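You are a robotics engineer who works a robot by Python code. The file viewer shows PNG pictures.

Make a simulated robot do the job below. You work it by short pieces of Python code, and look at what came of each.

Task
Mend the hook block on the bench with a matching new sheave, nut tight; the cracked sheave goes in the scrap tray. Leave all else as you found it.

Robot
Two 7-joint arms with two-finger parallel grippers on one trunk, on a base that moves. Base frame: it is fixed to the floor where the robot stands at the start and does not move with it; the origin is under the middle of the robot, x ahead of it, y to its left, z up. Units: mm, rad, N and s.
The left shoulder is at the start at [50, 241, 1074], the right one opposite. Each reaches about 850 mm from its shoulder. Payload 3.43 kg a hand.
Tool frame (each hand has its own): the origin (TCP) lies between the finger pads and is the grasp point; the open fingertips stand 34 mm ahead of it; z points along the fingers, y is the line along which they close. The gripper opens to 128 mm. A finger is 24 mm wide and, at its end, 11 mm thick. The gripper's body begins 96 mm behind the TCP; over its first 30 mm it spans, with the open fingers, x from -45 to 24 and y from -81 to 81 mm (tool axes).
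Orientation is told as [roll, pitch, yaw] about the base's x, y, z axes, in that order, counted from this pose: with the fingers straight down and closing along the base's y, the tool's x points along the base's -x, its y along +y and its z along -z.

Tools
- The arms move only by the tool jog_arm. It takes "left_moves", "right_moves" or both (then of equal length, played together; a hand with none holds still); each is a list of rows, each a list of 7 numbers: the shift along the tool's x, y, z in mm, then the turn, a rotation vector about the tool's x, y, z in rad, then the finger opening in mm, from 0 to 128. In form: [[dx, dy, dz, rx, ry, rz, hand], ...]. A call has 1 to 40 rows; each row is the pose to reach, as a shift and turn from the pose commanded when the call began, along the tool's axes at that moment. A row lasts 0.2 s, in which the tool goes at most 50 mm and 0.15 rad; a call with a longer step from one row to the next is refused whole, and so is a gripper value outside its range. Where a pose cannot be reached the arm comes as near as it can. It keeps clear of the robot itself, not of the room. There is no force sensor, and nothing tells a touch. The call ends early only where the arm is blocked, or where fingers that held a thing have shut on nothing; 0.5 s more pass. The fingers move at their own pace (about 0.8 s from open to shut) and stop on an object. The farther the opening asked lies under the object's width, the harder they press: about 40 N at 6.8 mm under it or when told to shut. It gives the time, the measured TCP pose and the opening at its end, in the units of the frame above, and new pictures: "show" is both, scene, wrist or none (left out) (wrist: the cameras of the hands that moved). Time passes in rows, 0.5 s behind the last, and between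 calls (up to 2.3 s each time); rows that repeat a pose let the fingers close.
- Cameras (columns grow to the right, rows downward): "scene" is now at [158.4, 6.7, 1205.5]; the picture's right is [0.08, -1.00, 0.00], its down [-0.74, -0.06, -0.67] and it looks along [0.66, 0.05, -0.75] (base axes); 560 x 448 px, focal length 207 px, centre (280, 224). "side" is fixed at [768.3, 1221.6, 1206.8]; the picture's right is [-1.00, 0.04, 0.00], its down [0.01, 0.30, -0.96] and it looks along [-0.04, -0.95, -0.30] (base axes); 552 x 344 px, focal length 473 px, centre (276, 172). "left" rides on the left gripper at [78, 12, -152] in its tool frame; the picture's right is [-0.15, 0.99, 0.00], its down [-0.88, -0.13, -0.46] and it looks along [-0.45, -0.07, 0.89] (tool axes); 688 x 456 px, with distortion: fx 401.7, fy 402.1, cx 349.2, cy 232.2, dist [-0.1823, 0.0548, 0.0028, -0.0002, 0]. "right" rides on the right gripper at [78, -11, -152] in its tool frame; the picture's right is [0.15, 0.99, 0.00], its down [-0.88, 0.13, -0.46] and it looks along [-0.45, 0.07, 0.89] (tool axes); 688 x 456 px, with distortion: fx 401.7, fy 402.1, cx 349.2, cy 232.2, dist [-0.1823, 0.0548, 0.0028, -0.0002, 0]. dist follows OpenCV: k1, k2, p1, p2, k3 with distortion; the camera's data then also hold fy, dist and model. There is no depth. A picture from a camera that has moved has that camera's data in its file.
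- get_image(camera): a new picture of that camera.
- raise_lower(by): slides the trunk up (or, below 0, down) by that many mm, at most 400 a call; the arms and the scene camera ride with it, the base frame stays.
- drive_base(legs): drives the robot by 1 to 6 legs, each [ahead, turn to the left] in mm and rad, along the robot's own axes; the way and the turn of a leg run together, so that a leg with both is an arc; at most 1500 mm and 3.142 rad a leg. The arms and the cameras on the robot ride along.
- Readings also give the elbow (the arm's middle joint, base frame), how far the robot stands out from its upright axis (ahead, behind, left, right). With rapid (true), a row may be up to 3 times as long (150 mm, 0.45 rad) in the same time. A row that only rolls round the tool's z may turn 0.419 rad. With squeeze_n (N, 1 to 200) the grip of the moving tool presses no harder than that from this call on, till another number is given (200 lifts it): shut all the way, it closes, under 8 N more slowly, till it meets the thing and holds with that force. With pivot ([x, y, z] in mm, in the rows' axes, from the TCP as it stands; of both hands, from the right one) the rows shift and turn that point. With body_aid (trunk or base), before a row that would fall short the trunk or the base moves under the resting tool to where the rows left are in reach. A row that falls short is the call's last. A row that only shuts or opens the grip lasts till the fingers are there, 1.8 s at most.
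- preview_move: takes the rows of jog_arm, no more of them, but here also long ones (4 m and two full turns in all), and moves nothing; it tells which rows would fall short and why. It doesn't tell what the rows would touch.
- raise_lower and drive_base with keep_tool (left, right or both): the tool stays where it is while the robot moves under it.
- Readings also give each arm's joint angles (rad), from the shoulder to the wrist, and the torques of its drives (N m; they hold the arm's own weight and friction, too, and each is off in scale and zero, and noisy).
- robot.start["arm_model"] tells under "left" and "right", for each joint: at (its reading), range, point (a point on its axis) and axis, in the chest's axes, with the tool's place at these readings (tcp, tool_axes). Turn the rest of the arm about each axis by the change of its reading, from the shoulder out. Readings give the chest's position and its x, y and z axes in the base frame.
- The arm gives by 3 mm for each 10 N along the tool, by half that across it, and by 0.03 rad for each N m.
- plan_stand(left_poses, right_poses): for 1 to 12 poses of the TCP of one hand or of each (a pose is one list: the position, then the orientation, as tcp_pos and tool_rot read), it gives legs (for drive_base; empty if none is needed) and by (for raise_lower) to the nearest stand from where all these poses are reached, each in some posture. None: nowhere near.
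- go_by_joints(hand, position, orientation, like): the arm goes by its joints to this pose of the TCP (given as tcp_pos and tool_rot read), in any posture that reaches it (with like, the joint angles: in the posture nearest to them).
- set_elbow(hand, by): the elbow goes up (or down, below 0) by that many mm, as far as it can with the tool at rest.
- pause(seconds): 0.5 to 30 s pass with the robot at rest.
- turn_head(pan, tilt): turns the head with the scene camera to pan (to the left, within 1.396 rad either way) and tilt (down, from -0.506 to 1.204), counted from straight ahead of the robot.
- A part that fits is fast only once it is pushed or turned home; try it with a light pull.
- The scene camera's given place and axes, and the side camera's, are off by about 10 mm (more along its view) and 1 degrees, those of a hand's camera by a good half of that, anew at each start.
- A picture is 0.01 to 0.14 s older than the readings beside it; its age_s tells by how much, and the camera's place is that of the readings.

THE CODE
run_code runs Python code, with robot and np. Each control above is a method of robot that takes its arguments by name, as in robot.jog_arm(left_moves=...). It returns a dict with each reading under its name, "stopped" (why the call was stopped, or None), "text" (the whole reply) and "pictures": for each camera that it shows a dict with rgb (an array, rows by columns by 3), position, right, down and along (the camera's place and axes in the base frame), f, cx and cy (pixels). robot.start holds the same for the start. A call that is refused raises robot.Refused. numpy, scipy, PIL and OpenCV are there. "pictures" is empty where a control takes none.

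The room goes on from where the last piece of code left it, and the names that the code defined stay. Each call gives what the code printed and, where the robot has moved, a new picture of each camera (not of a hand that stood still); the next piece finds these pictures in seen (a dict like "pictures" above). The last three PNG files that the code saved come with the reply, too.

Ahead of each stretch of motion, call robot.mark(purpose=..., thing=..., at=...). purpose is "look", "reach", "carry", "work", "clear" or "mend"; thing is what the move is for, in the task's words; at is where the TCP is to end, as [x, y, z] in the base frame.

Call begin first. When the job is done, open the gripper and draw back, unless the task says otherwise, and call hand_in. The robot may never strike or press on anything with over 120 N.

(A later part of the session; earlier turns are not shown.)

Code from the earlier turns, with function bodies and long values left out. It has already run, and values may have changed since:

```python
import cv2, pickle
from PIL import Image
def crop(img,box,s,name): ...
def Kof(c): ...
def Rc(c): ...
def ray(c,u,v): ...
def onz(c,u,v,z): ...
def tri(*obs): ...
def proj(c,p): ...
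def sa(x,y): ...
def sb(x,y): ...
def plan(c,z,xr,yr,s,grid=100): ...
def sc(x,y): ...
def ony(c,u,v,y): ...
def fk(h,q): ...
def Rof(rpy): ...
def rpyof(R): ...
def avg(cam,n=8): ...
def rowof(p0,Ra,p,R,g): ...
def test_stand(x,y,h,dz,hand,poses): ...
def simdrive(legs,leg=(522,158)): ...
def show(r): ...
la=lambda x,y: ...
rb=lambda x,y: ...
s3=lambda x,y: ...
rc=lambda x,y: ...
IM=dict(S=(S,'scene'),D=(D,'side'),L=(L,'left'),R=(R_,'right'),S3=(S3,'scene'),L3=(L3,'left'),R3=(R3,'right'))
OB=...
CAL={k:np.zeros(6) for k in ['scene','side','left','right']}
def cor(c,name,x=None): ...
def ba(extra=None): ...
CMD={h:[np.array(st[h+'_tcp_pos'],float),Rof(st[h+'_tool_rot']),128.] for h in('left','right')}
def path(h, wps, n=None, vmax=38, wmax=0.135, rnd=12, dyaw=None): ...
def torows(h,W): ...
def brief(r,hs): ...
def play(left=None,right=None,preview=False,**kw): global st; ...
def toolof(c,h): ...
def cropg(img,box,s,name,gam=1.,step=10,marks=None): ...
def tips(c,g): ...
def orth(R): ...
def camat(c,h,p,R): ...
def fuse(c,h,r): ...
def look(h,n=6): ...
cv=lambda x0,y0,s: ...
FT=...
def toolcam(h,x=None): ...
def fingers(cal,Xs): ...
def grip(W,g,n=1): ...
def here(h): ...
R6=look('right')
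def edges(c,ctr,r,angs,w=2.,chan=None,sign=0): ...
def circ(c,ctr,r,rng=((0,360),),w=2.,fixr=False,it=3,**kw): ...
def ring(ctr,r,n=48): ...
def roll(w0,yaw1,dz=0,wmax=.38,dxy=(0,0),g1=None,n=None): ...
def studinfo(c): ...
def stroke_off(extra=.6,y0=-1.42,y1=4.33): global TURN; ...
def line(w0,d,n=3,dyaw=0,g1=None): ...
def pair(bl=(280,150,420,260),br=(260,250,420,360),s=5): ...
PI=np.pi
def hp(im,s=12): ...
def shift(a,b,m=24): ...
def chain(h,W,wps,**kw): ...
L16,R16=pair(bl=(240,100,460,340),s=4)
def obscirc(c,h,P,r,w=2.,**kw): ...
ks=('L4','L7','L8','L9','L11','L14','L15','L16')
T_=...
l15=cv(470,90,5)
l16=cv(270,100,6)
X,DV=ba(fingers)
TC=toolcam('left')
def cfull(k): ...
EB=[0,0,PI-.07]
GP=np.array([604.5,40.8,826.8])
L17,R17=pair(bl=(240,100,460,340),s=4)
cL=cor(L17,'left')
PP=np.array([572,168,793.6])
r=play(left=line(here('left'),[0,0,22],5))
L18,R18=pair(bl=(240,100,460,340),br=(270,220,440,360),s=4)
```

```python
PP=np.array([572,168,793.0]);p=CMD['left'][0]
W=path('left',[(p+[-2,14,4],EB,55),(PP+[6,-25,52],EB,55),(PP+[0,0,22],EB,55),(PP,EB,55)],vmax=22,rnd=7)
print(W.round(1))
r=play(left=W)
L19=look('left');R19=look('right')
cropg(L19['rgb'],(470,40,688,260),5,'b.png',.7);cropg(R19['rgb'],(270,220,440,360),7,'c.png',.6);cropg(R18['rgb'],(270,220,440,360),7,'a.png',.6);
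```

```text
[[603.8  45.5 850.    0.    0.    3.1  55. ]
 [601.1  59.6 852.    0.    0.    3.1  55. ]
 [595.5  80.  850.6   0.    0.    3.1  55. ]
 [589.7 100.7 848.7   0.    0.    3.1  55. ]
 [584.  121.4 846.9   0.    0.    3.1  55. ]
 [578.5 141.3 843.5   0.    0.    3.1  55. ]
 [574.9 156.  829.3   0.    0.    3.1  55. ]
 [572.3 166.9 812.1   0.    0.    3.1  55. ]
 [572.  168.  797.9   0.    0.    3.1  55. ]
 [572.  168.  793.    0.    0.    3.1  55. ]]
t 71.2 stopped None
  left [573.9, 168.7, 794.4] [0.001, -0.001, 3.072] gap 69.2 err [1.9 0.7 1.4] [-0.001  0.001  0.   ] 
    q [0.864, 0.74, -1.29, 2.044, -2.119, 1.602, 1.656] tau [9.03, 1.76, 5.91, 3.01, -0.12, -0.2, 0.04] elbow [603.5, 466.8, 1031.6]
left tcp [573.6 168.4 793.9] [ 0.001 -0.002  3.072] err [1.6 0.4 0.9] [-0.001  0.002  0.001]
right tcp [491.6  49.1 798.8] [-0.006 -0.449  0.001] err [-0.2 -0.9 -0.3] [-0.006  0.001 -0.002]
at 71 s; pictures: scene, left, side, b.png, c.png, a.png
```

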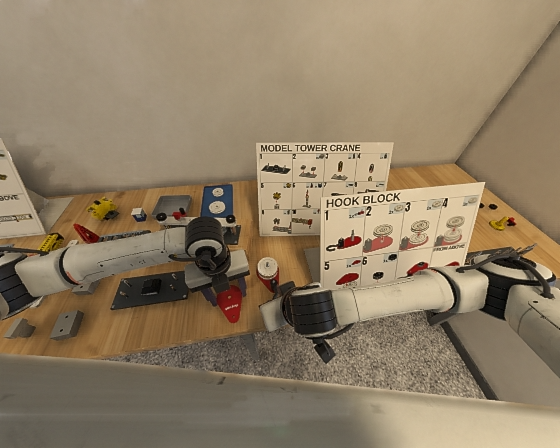

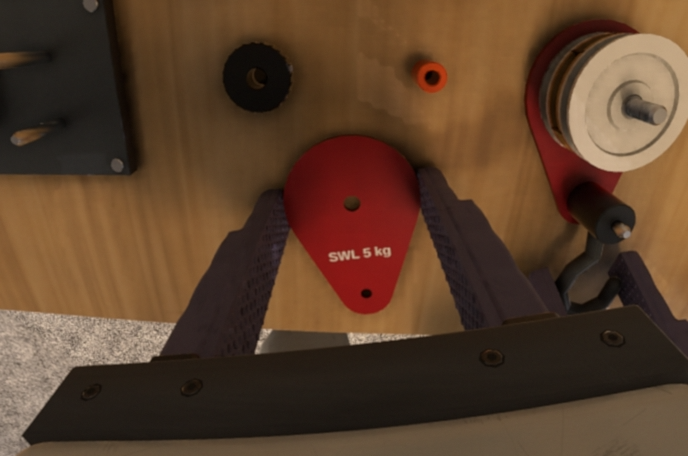

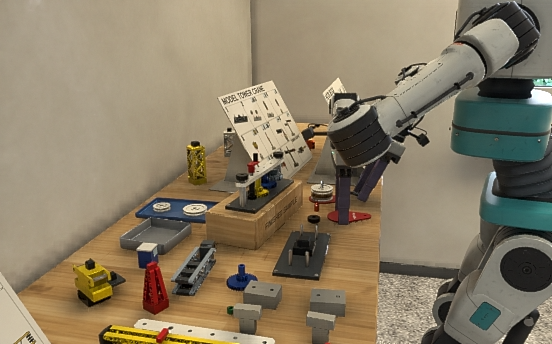

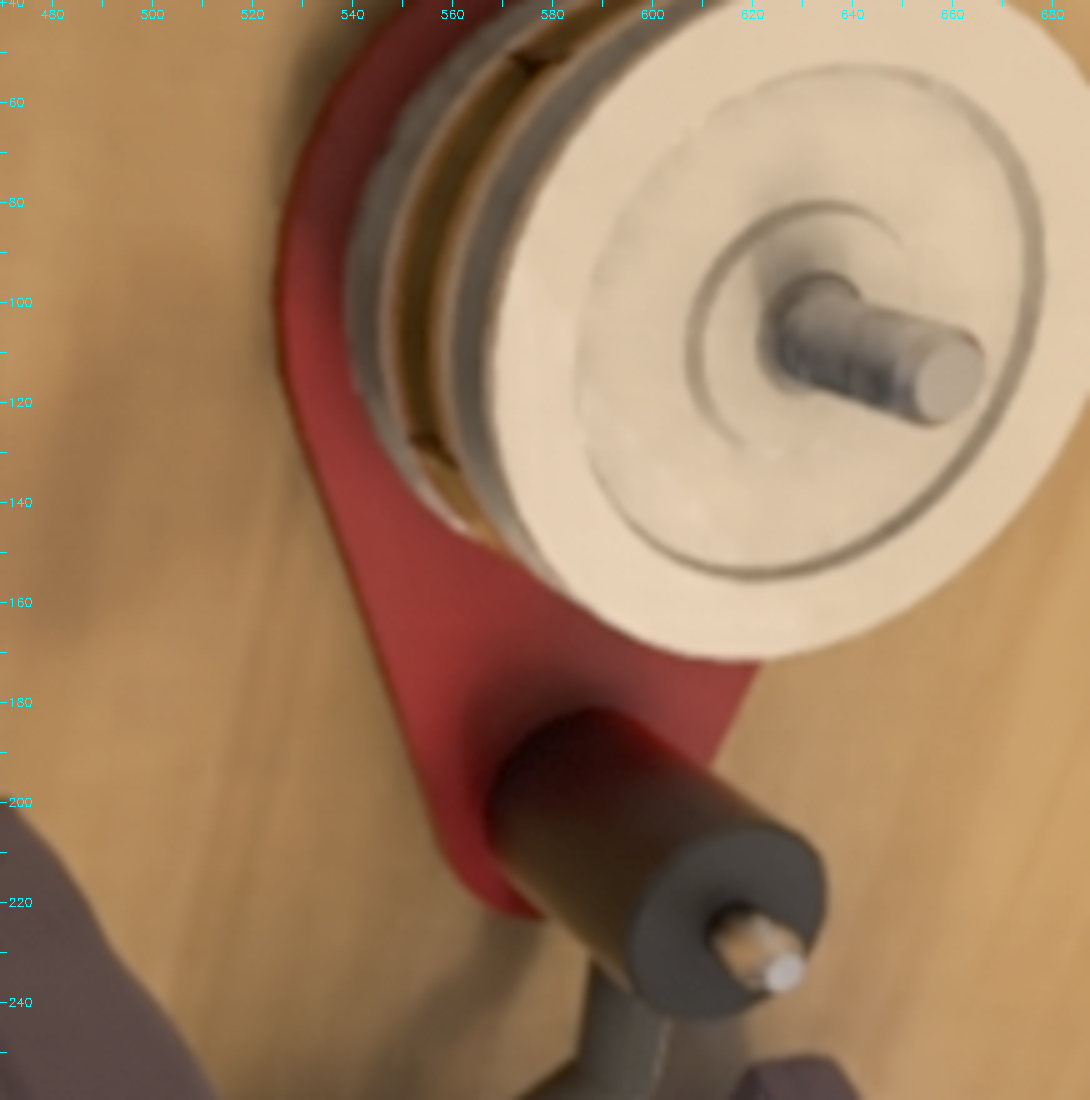

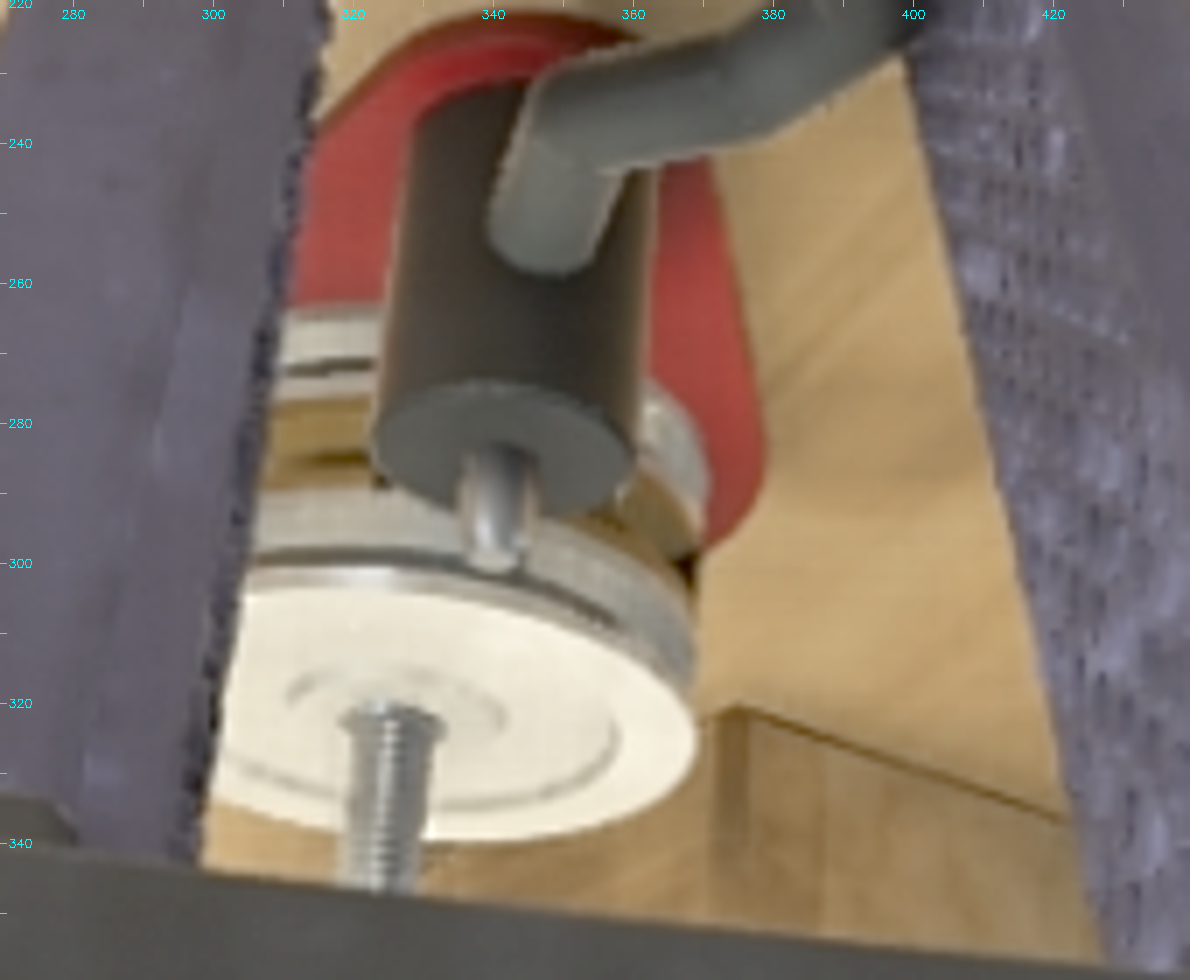

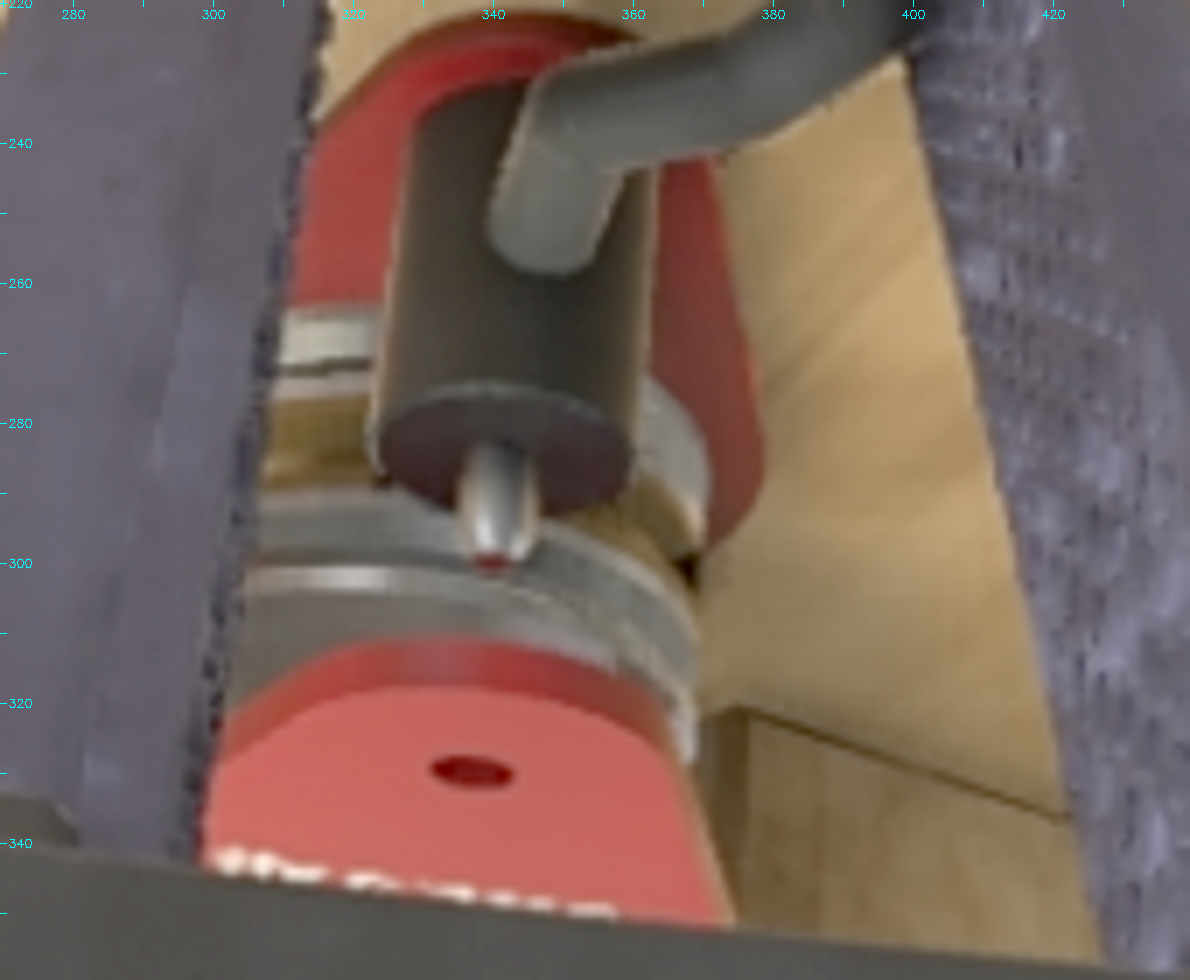

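```python
tgt=np.array([604.2,40.8,840])
robot.mark(purpose='reach',thing='top sheave',at=[604.2,40.8,818])
W=grip(here('left'),79)[1:]
W=chain('left',W,[(PP+[0,0,30],EB,79),(tgt+[-18,85,20],EB,77),(tgt+[0,4,20],EB,74),(tgt,EB,74)],vmax=30,rnd=7)
print(W.round(1))
r=play(left=W)
L20=look('left');IM['L19']=(L19,'left');IM['L20']=(L20,'left');IM['R19']=(R19,'right')
def addred(k):
    c=cor(*IM[k]);f=circ(c,X['red'],3,w=2.5,chan=[1,0,0],sign=1);f=circ(c,f[0],3,w=1,chan=[1,0,0],sign=1);OB['red'][k]=tuple(proj(c,f[0])[0]);print(k,'red',f)
def addspot(k,n,r=3.5,w=2.5):
    c=cor(*IM[k]);f=circ(c,X[n],r,w=w,chan=[1,1,1],sign=-1);OB[n][k]=tuple(proj(c,f[0])[0]);print(k,n,f)
addred('L19');addred('L20');addspot('L19','scrF');addspot('L20','scrF');addspot('L20','sscr')
cropg(L20['rgb'],(270,110,440,310),6,'b.png',.8);
```

```text
[[572.  168.  793.    0.    0.    3.1  79. ]
 [572.  168.  799.9   0.    0.    3.1  79. ]
 [572.4 166.7 819.9   0.    0.    3.1  78.9]
 [578.1 149.9 838.9   0.    0.    3.1  78.1]
 [584.7 129.8 855.8   0.    0.    3.1  77.2]
 [590.8 104.9 860.    0.    0.    3.1  76.2]
 [596.8  78.3 860.    0.    0.    3.1  75.2]
 [602.5  52.1 859.4   0.    0.    3.1  74.3]
 [604.2  42.2 846.6   0.    0.    3.1  74. ]
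 [604.2  40.8 840.    0.    0.    3.1  74. ]]
t 74.3 stopped None
  left [605.1, 41.0, 839.7] [-0.001, -0.002, 3.072] gap 73.8 err [ 0.9  0.2 -0.3] [0.001 0.002 0.   ] 
    q [1.063, 0.356, -1.26, 1.632, -2.037, 1.707, 1.606] tau [11.85, -0.1, 6.26, 2.4, -0.1, -0.14, 0.05] elbow [617.0, 340.2, 1045.1]
left tcp [605.1  40.5 839.5] [-0.001 -0.002  3.071] err [ 0.9 -0.3 -0.5] [ 0.001  0.002 -0.001]
L19 red (array([627.47, 122.02, 776.05]), np.float64(3.16), 0.04, 120)
L20 red (array([628.35, 120.8 , 776.05]), np.float64(3.01), 0.03, 120)
L19 scrF (array([621.84, 277.91, 768.24]), np.float64(3.49), 0.07, 120)
L20 scrF (array([622.98, 276.37, 768.24]), np.float64(3.38), 0.1, 120)
L20 sscr (array([691.22, 103.78, 837.67]), np.float64(3.45), 0.05, 120)
at 74 s; pictures: scene, left, side, b.png
```

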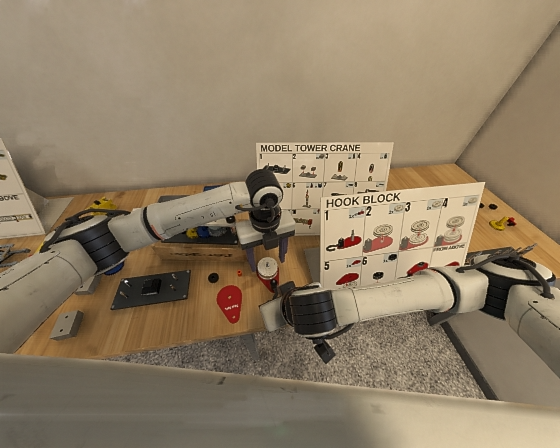

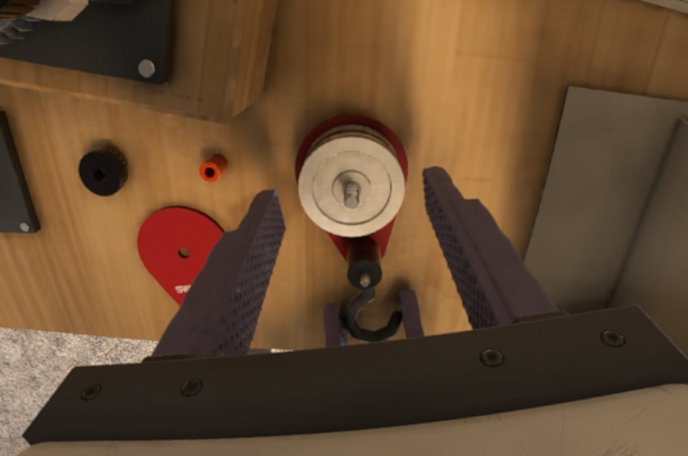

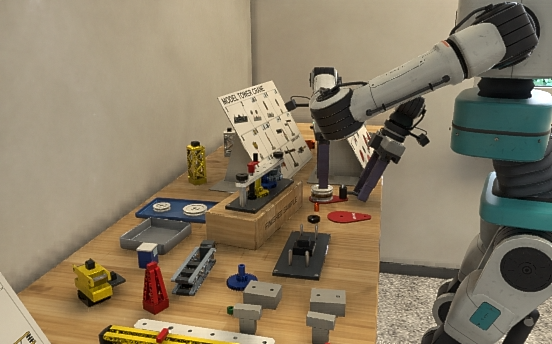

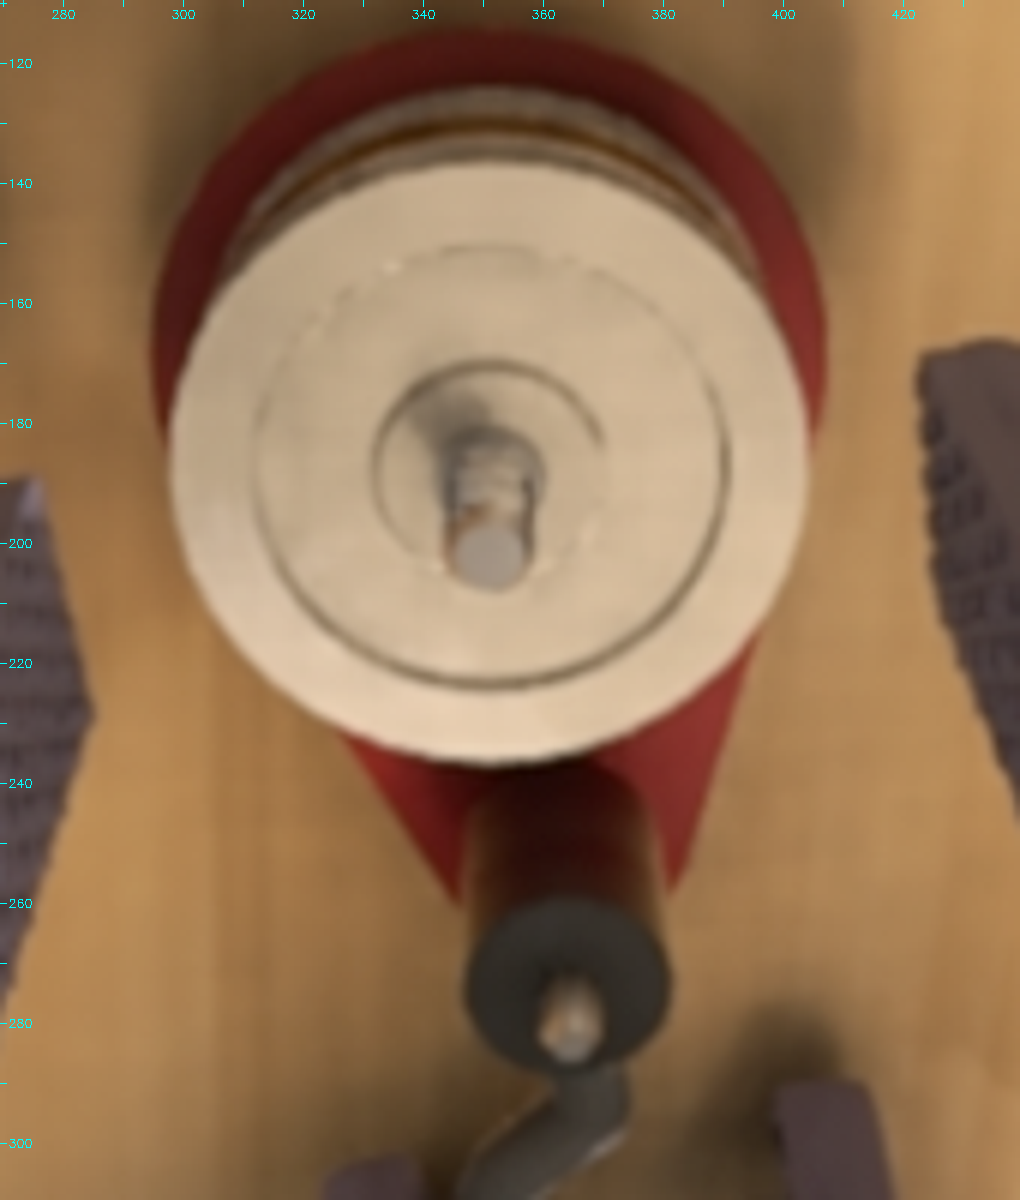

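```python
l19=cv(470,40,5);l20=cv(270,110,6);r19=cv(270,220,7)
OB['stud2'].update(L19=l19(946,381),L20=l20(489,558));OB['pin2'].update(L19=l19(783,972),L20=l20(571,1045),R19=r19(492,562))
for k,rng in(('L19',((40,230),)),('L20',((0,360),))):
    c=cor(*IM[k]);f=circ(c,[604.6,41.3,792],28.5,rng,w=2,chan=[0,1,1],sign=-1);print(f);OB.setdefault('top',{})[k]=tuple(proj(c,f[0])[0])
c=cor(*IM['R19']);f=circ(c,[604.6,41.3,792],28.5,((-30,90),),w=4,chan=[0,0,1],sign=-1,fixr=True);print(f)
OB['bbase']['L20']=(568.5,85.5)
X,DV=ba(fingers);TC=toolcam('left')
for k,rng in(('L19',((40,230),)),('L20',((0,360),))): print(circ(cfull(k),X['top'],28.5,rng,w=1.5,chan=[0,1,1],sign=-1))
def unwrap(c,ctr,r,a0,a1,z0,z1,s=16):
    zs=np.arange(z1,z0,-1/s);an=np.radians(np.linspace(a0,a1,500));A,Z=np.meshgrid(an,zs)
    uv=proj(c,np.stack([ctr[0]+r*np.cos(A),ctr[1]+r*np.sin(A),Z],-1).reshape(-1,3)).reshape(*A.shape,2).astype('f4')
    im=cv2.remap((255*(c['rgb']/255)**.7).astype('u1'),uv[...,0],uv[...,1],cv2.INTER_CUBIC)
    for z in range(int(z0)+1,int(z1)):
        y=int((z1-z)*s);cv2.line(im,(245,y),(255,y),(0,255,255))
        if z%2==0: cv2.putText(im,str(z),(258,y+4),0,.4,(0,255,255))
    return im
Image.fromarray(np.hstack([unwrap(cfull('L19'),X['top'],28.5,30,130,755,800),unwrap(cfull('L15'),X['top'],28.5,10,100,755,800),unwrap(cfull('R19'),X['top'],28.5,110,215,755,800)])).save('a.png')
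```

```text
(array([604.49,  41.36, 792.  ]), np.float64(29.09), 0.05, 64)
(array([605.27,  40.63, 792.  ]), np.float64(29.0), 0.06, 120)
(array([606.91,  42.33, 792.  ]), 28.5, 0.18, 40)
cost 53.01873267118718 414 2.690519403708882
scene [ -3.971   5.642 -16.143  -0.008   0.007  -0.014] [2.786 3.155 1.591 0.005 0.004 0.003]
side [ 2.402  2.892  4.023 -0.001 -0.007  0.003] [5.287 5.317 5.982 0.005 0.005 0.006]
left [-0.562  0.917 -4.607 -0.006 -0.002  0.001] [0.448 0.499 0.659 0.002 0.002 0.002]
right [-7.167 -1.051 -3.375 -0.007  0.003 -0.004] [0.595 0.721 0.85  0.003 0.002 0.002]
bBL [446.5 -46.2 764. ] [0.5 0.4 0.9]
bBR [ 337.5 -447.8  764.5] [1.6 3.8 4.5]
bTL [ 590.6  -87.4 1020.7] [2.1 2.  2.1]
red [627.6 121.6 775.9] [0.3 0.3 0.7]
nut [604.6  -1.2 811.2] [0.5 0.5 0.8]
pin [548.7   1.3 801.7] [0.7 0.5 0.9]
b2BL [737.4  16.8 762. ] [0.7 0.6 1.4]
snut [722.5 100.9 905.3] [1.1 0.6 1.5]
snut2 [805.2 274.3 904.2] [1.7 1.6 1.8]
crank [776.1 214.2 933.9] [1.4 0.8 1.7]
scrB [694.8 258.6 767.5] [0.6 0.8 1.6]
scrF [622. 278. 768.] [0.5 0.6 0.8]
htip [500.8 -13.7 777.6] [0.5 0.4 0.8]
shS [1016.5   96.9  770.2] [2.7 3.  3.3]
sscr [690.6 104.8 837.5] [0.4 0.4 0.7]
hfront [484.7   4.2 777.8] [0.5 0.5 0.8]
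stud [604.6  -1.2 810.3] [0.5 0.5 0.9]
bbase [631.4 -96.3 760.8] [0.5 0.6 0.9]
stud2 [604.5  41.4 809.7] [0.4 0.3 0.7]
pinhole2 [549.7  45.1 797.9] [0.6 0.4 0.7]
pin2 [549.1  45.4 802. ] [0.4 0.3 0.6]
top [604.8  41.3 792.5] [0.4 0.4 0.8]
(array([604.79,  41.28, 792.5 ]), np.float64(29.03), 0.05, 64)
(array([604.83,  41.3 , 792.5 ]), np.float64(28.96), 0.06, 120)
at 74 s; pictures: a.png
```

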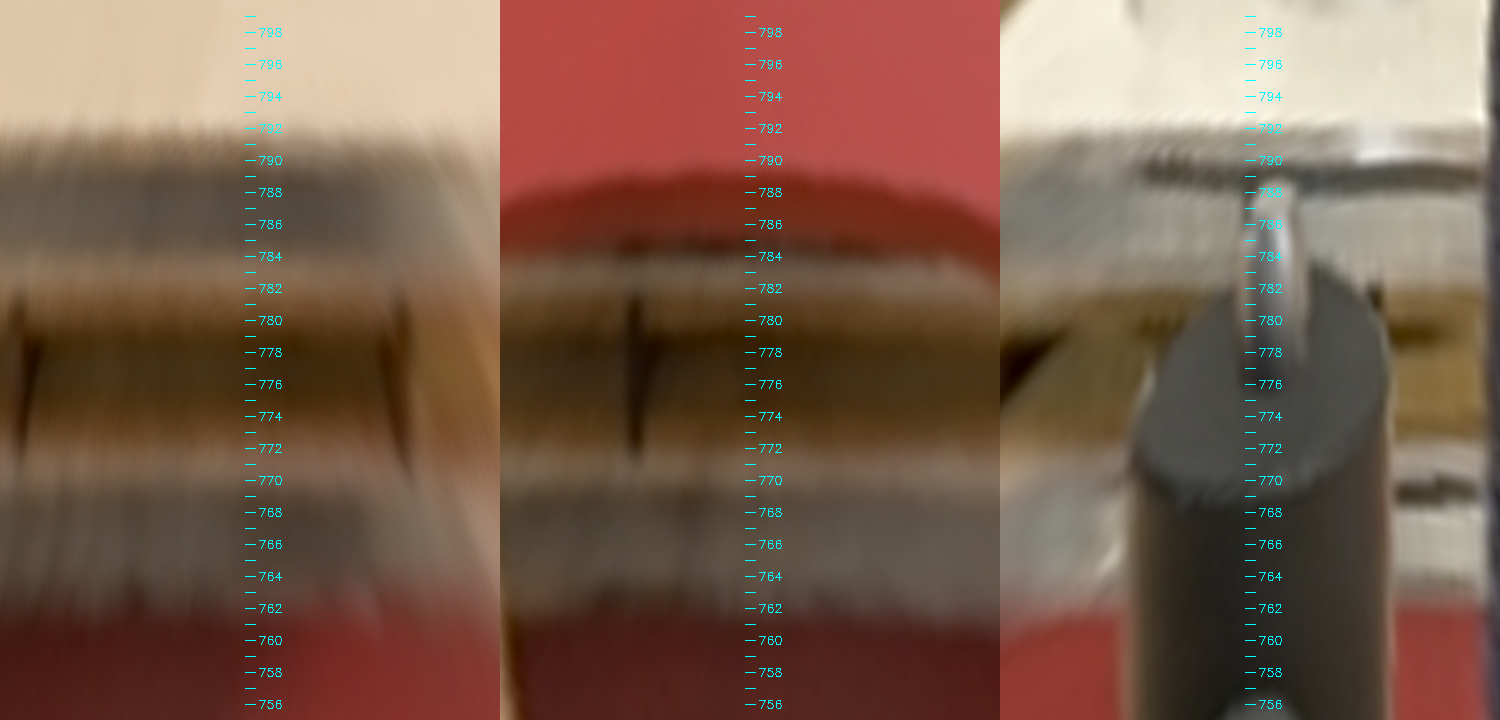

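```python
def onx(c,u,v,x):
    o,d=ray(c,u,v);return o+d*(x-o[0])/d[0]
CR=cfull('R19')
print('tip in R17',onx(CR,*cv(270,240,7)(778,592),L17['tcp'][0]-11+2.4),'expected z',L17['tcp'][2]-34)
GS=np.array([604.2,41.0,817.9])
r=play(left=grip(path('left',[(GS,EB,68)],n=3),45))
L21=look('left');R21=look('right');brief(r,['right'])
cropg(L21['rgb'],(260,110,450,330),5,'b.png',.7);cropg(R21['rgb'],(270,220,440,360),7,'c.png',.6);
```

```text
tip in R17 [597.119  77.541 791.533] expected z 792.9833121925528
t 75.7 stopped None
  left [603.9, 41.7, 818.6] [0.002, 0.002, 3.071] gap 56.2 err [-0.3  0.7  0.7] [-0.002 -0.002 -0.001] 
    q [1.033, 0.356, -1.283, 1.609, -2.072, 1.662, 1.593] tau [12.36, -0.95, 6.13, 2.09, -0.03, -0.12, 0.02] elbow [613.8, 338.6, 1037.8]
left tcp [604.1  41.4 818.4] [0.003 0.003 3.071] err [-0.1  0.4  0.5] [-0.004 -0.002 -0.001]
right tcp [491.5  49.1 798.8] [-0.006 -0.449  0.   ] err [-0.2 -0.9 -0.3] [-0.006  0.001 -0.003]
t 75.7 stopped None
  right [491.1, 49.4, 798.9] [-0.006, -0.45, 0.0] gap 41.9 err [-0.6 -0.6 -0.2] [-0.005 -0.    -0.003] 
    q [1.051, 0.344, -1.742, 2.101, -2.606, 1.433, -1.796] tau [8.69, -1.49, 5.47, 2.98, -0.31, -0.09, 0.11] elbow [294.2, -233.9, 1033.9]
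at 76 s; pictures: scene, left, side, b.png, c.png
```

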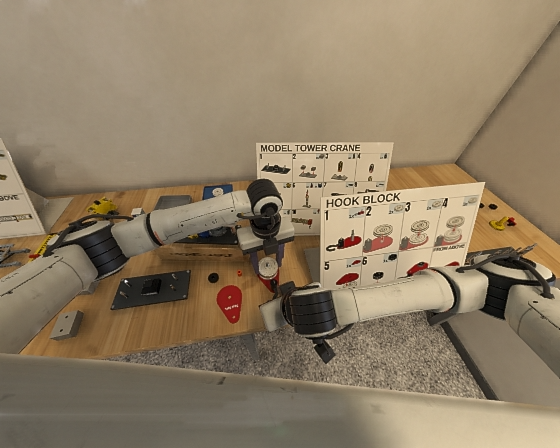

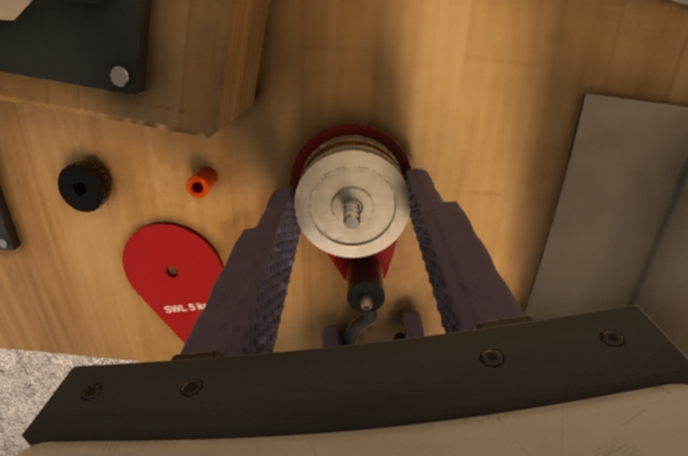

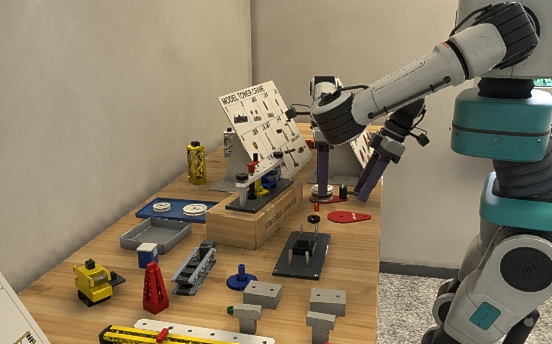

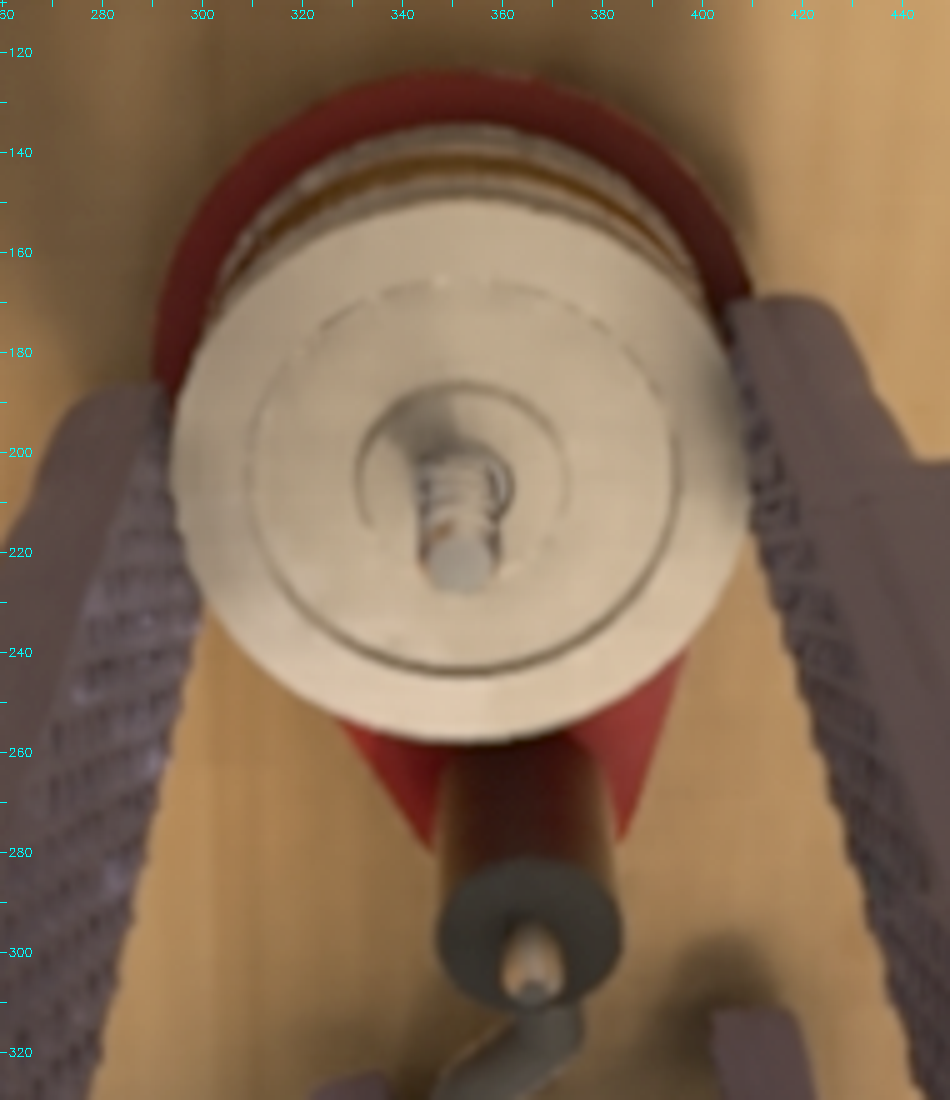

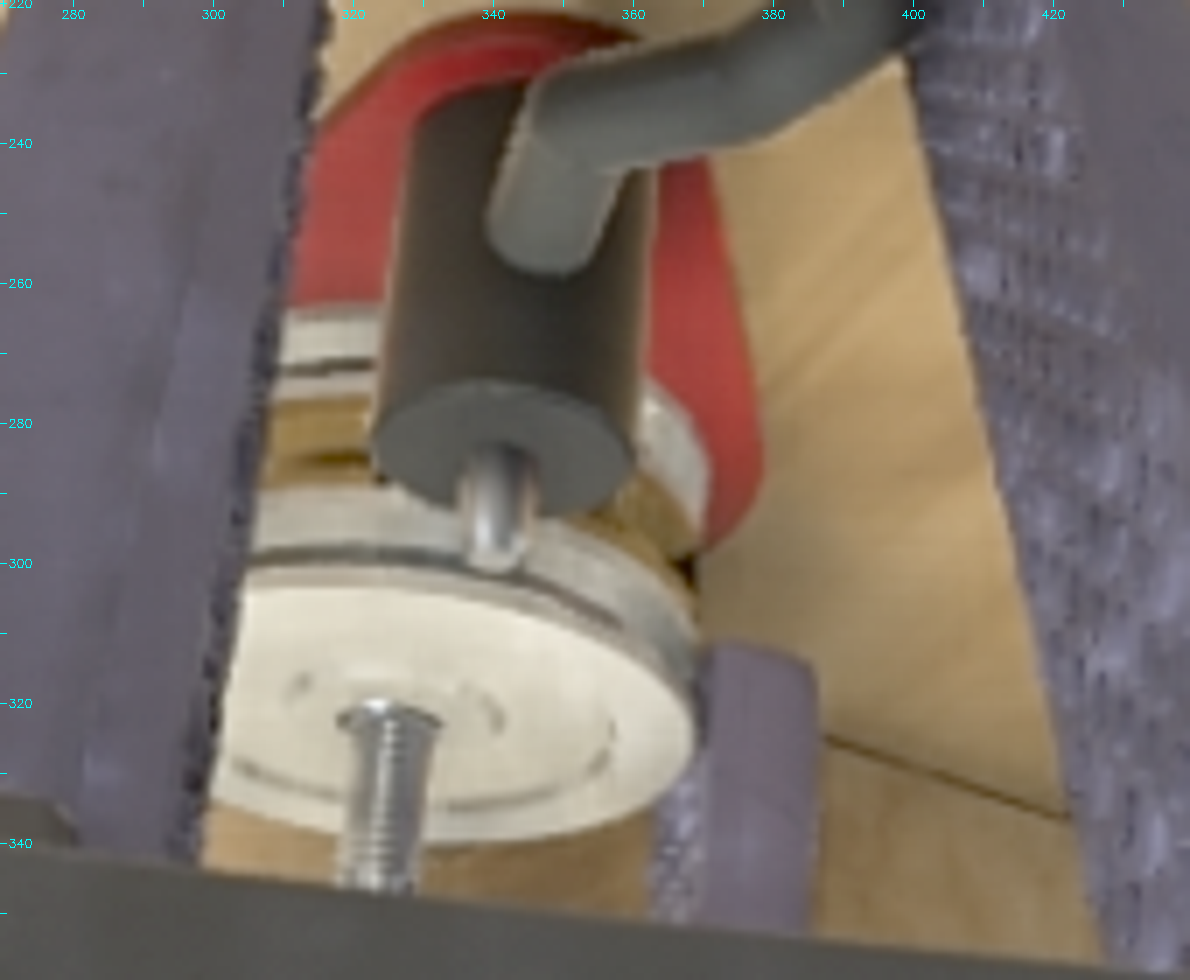

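```python
PS=np.array([566,268,794.6])
robot.mark(purpose='carry',thing='top sheave',at=[float(v) for v in PS])
r=play(left=line(here('left'),[0.3,0.2,32],6))
L22=look('left');R22=look('right')
cropg(L22['rgb'],(260,110,450,330),4,'b.png',.7);cropg(R22['rgb'],(270,220,440,360),6,'c.png',.6);
```

```text
t 77.4 stopped None
  left [605.6, 40.2, 850.1] [0.002, 0.004, 3.071] gap 55.9 err [ 1.1 -1.   0.2] [-0.002 -0.004 -0.001] 
    q [1.079, 0.36, -1.251, 1.648, -2.026, 1.723, 1.613] tau [11.81, -0.08, 6.14, 2.58, -0.11, -0.14, 0.09] elbow [620.1, 337.5, 1047.6]
left tcp [605.5  40.5 849.7] [0.003 0.004 3.072] err [ 1.  -0.7 -0.2] [-0.003 -0.004  0.   ]
right tcp [491.5  49.  798.8] [-0.007 -0.448  0.   ] err [-0.2 -1.  -0.3] [-0.007  0.002 -0.003]
at 77 s; pictures: scene, left, side, b.png, c.png
```

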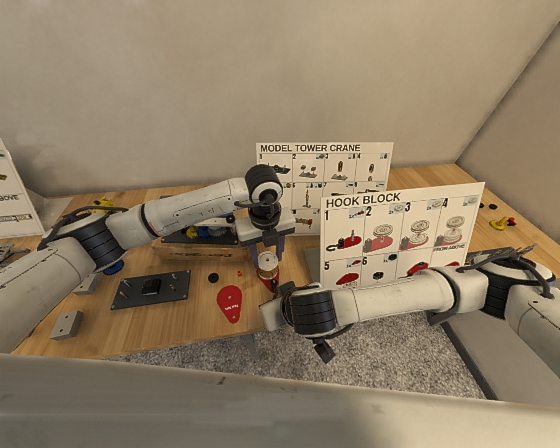

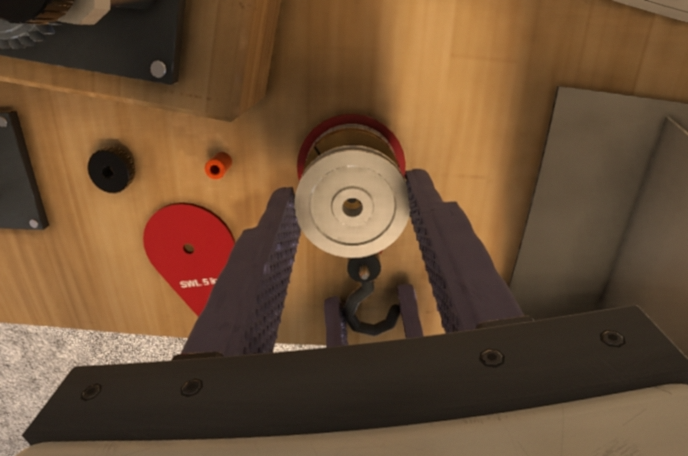

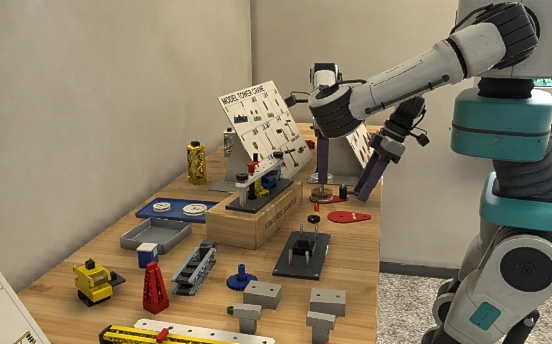

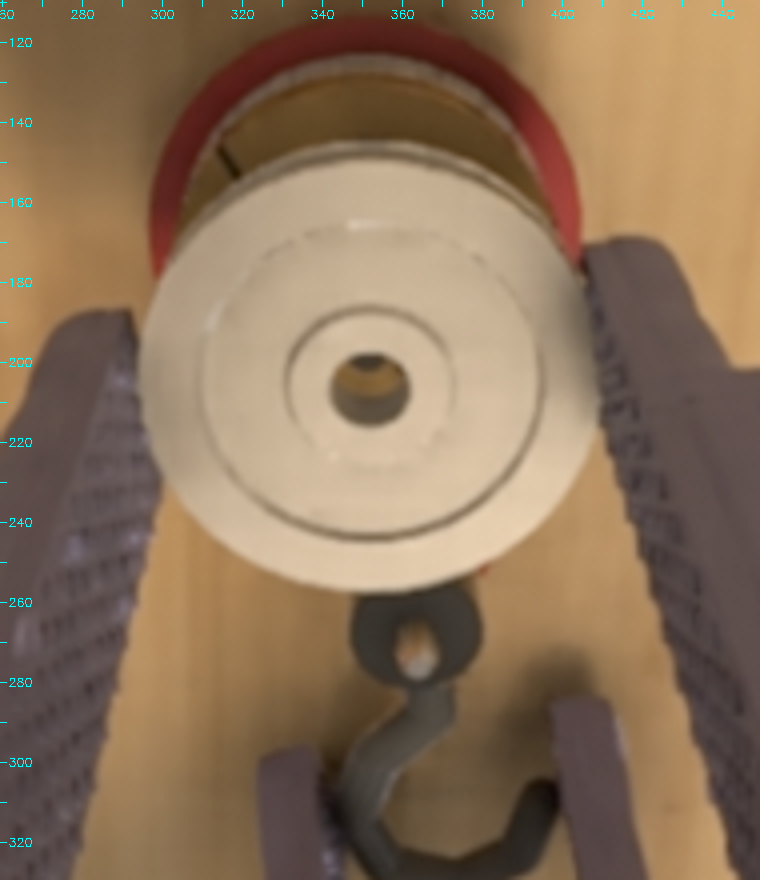

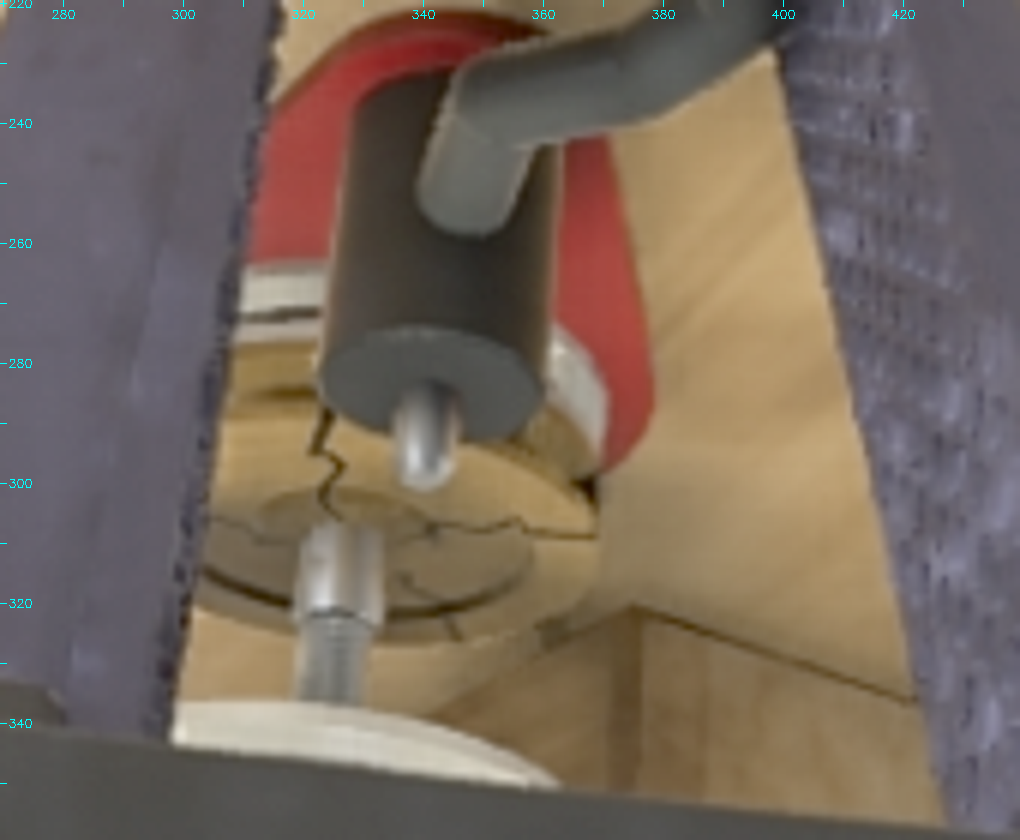

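```python
p=CMD['left'][0]
W=path('left',[(p+[-2,14,5],EB,45),(PS+[5,-25,50],EB,45),(PS+[0,0,22],EB,45),(PS,EB,45)],vmax=28,rnd=7)
play(left=W,preview=True)
r=play(left=W)
L23=look('left');R23=look('right')
tgt=np.array([604.2,40.8,832])
robot.mark(purpose='reach',thing='cracked sheave',at=[604.2,41,808])
W=grip(here('left'),68)[1:]
W=chain('left',W,[(PS+[0,0,30],EB,68),(tgt+[-18,85,28],EB,70),(tgt+[0,4,28],EB,70),(tgt,EB,70)],vmax=34,rnd=8)
print(W.round(1))
r=play(left=W)
L24=look('left')
cropg(L24['rgb'],(260,110,450,330),5,'b.png',.7);cropg(R23['rgb'],(270,220,440,360),7,'c.png',.6);cropg(L23['rgb'],(0,0,688,456),1.5,'a.png',.7,step=0);
```

```text
every row is in reach
t 80.3 stopped None
  left [565.5, 269.0, 796.2] [-0.001, -0.003, 3.071] gap 55.9 err [-0.5  1.   1.6] [ 0.001  0.003 -0.001] 
    q [0.733, 1.089, -1.241, 2.267, -2.122, 1.48, 1.573] tau [6.97, 4.97, 5.37, 2.72, 0.04, -0.09, 0.0] elbow [573.4, 566.1, 1067.5]
left tcp [565.5 268.9 795.7] [-0.    -0.003  3.071] err [-0.5  0.9  1.1] [ 0.     0.003 -0.001]
right tcp [491.5  49.  798.8] [-0.007 -0.448  0.   ] err [-0.3 -1.  -0.3] [-0.007  0.002 -0.003]
[[566.  268.  794.6   0.    0.    3.1  68. ]
 [566.  268.  801.6   0.    0.    3.1  68. ]
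 [566.3 265.8 820.8   0.    0.    3.1  68. ]
 [570.2 238.8 831.9   0.    0.    3.1  68.4]
 [574.8 206.4 839.9   0.    0.    3.1  68.9]
 [579.4 174.  848.    0.    0.    3.1  69.3]
 [584.  141.6 856.1   0.    0.    3.1  69.8]
 [590.  108.9 860.    0.    0.    3.1  70. ]
 [597.3  76.  860.    0.    0.    3.1  70. ]
 [603.6  47.2 856.6   0.    0.    3.1  70. ]
 [604.2  41.8 838.8   0.    0.    3.1  70. ]
 [604.2  40.8 832.    0.    0.    3.1  70. ]]
t 83.5 stopped None
  left [604.2, 42.3, 833.5] [-0.002, -0.005, 3.071] gap 68.3 err [0.  1.5 1.5] [ 0.002  0.005 -0.001] 
    q [1.051, 0.36, -1.262, 1.627, -2.047, 1.696, 1.595] tau [11.81, -0.32, 5.91, 2.53, -0.1, -0.17, 0.1] elbow [615.1, 339.4, 1042.4]
left tcp [604.9  42.2 833.2] [-0.001 -0.004  3.07 ] err [0.7 1.4 1.2] [ 0.001  0.004 -0.001]
at 84 s; pictures: scene, left, side, b.png, c.png, a.png
```

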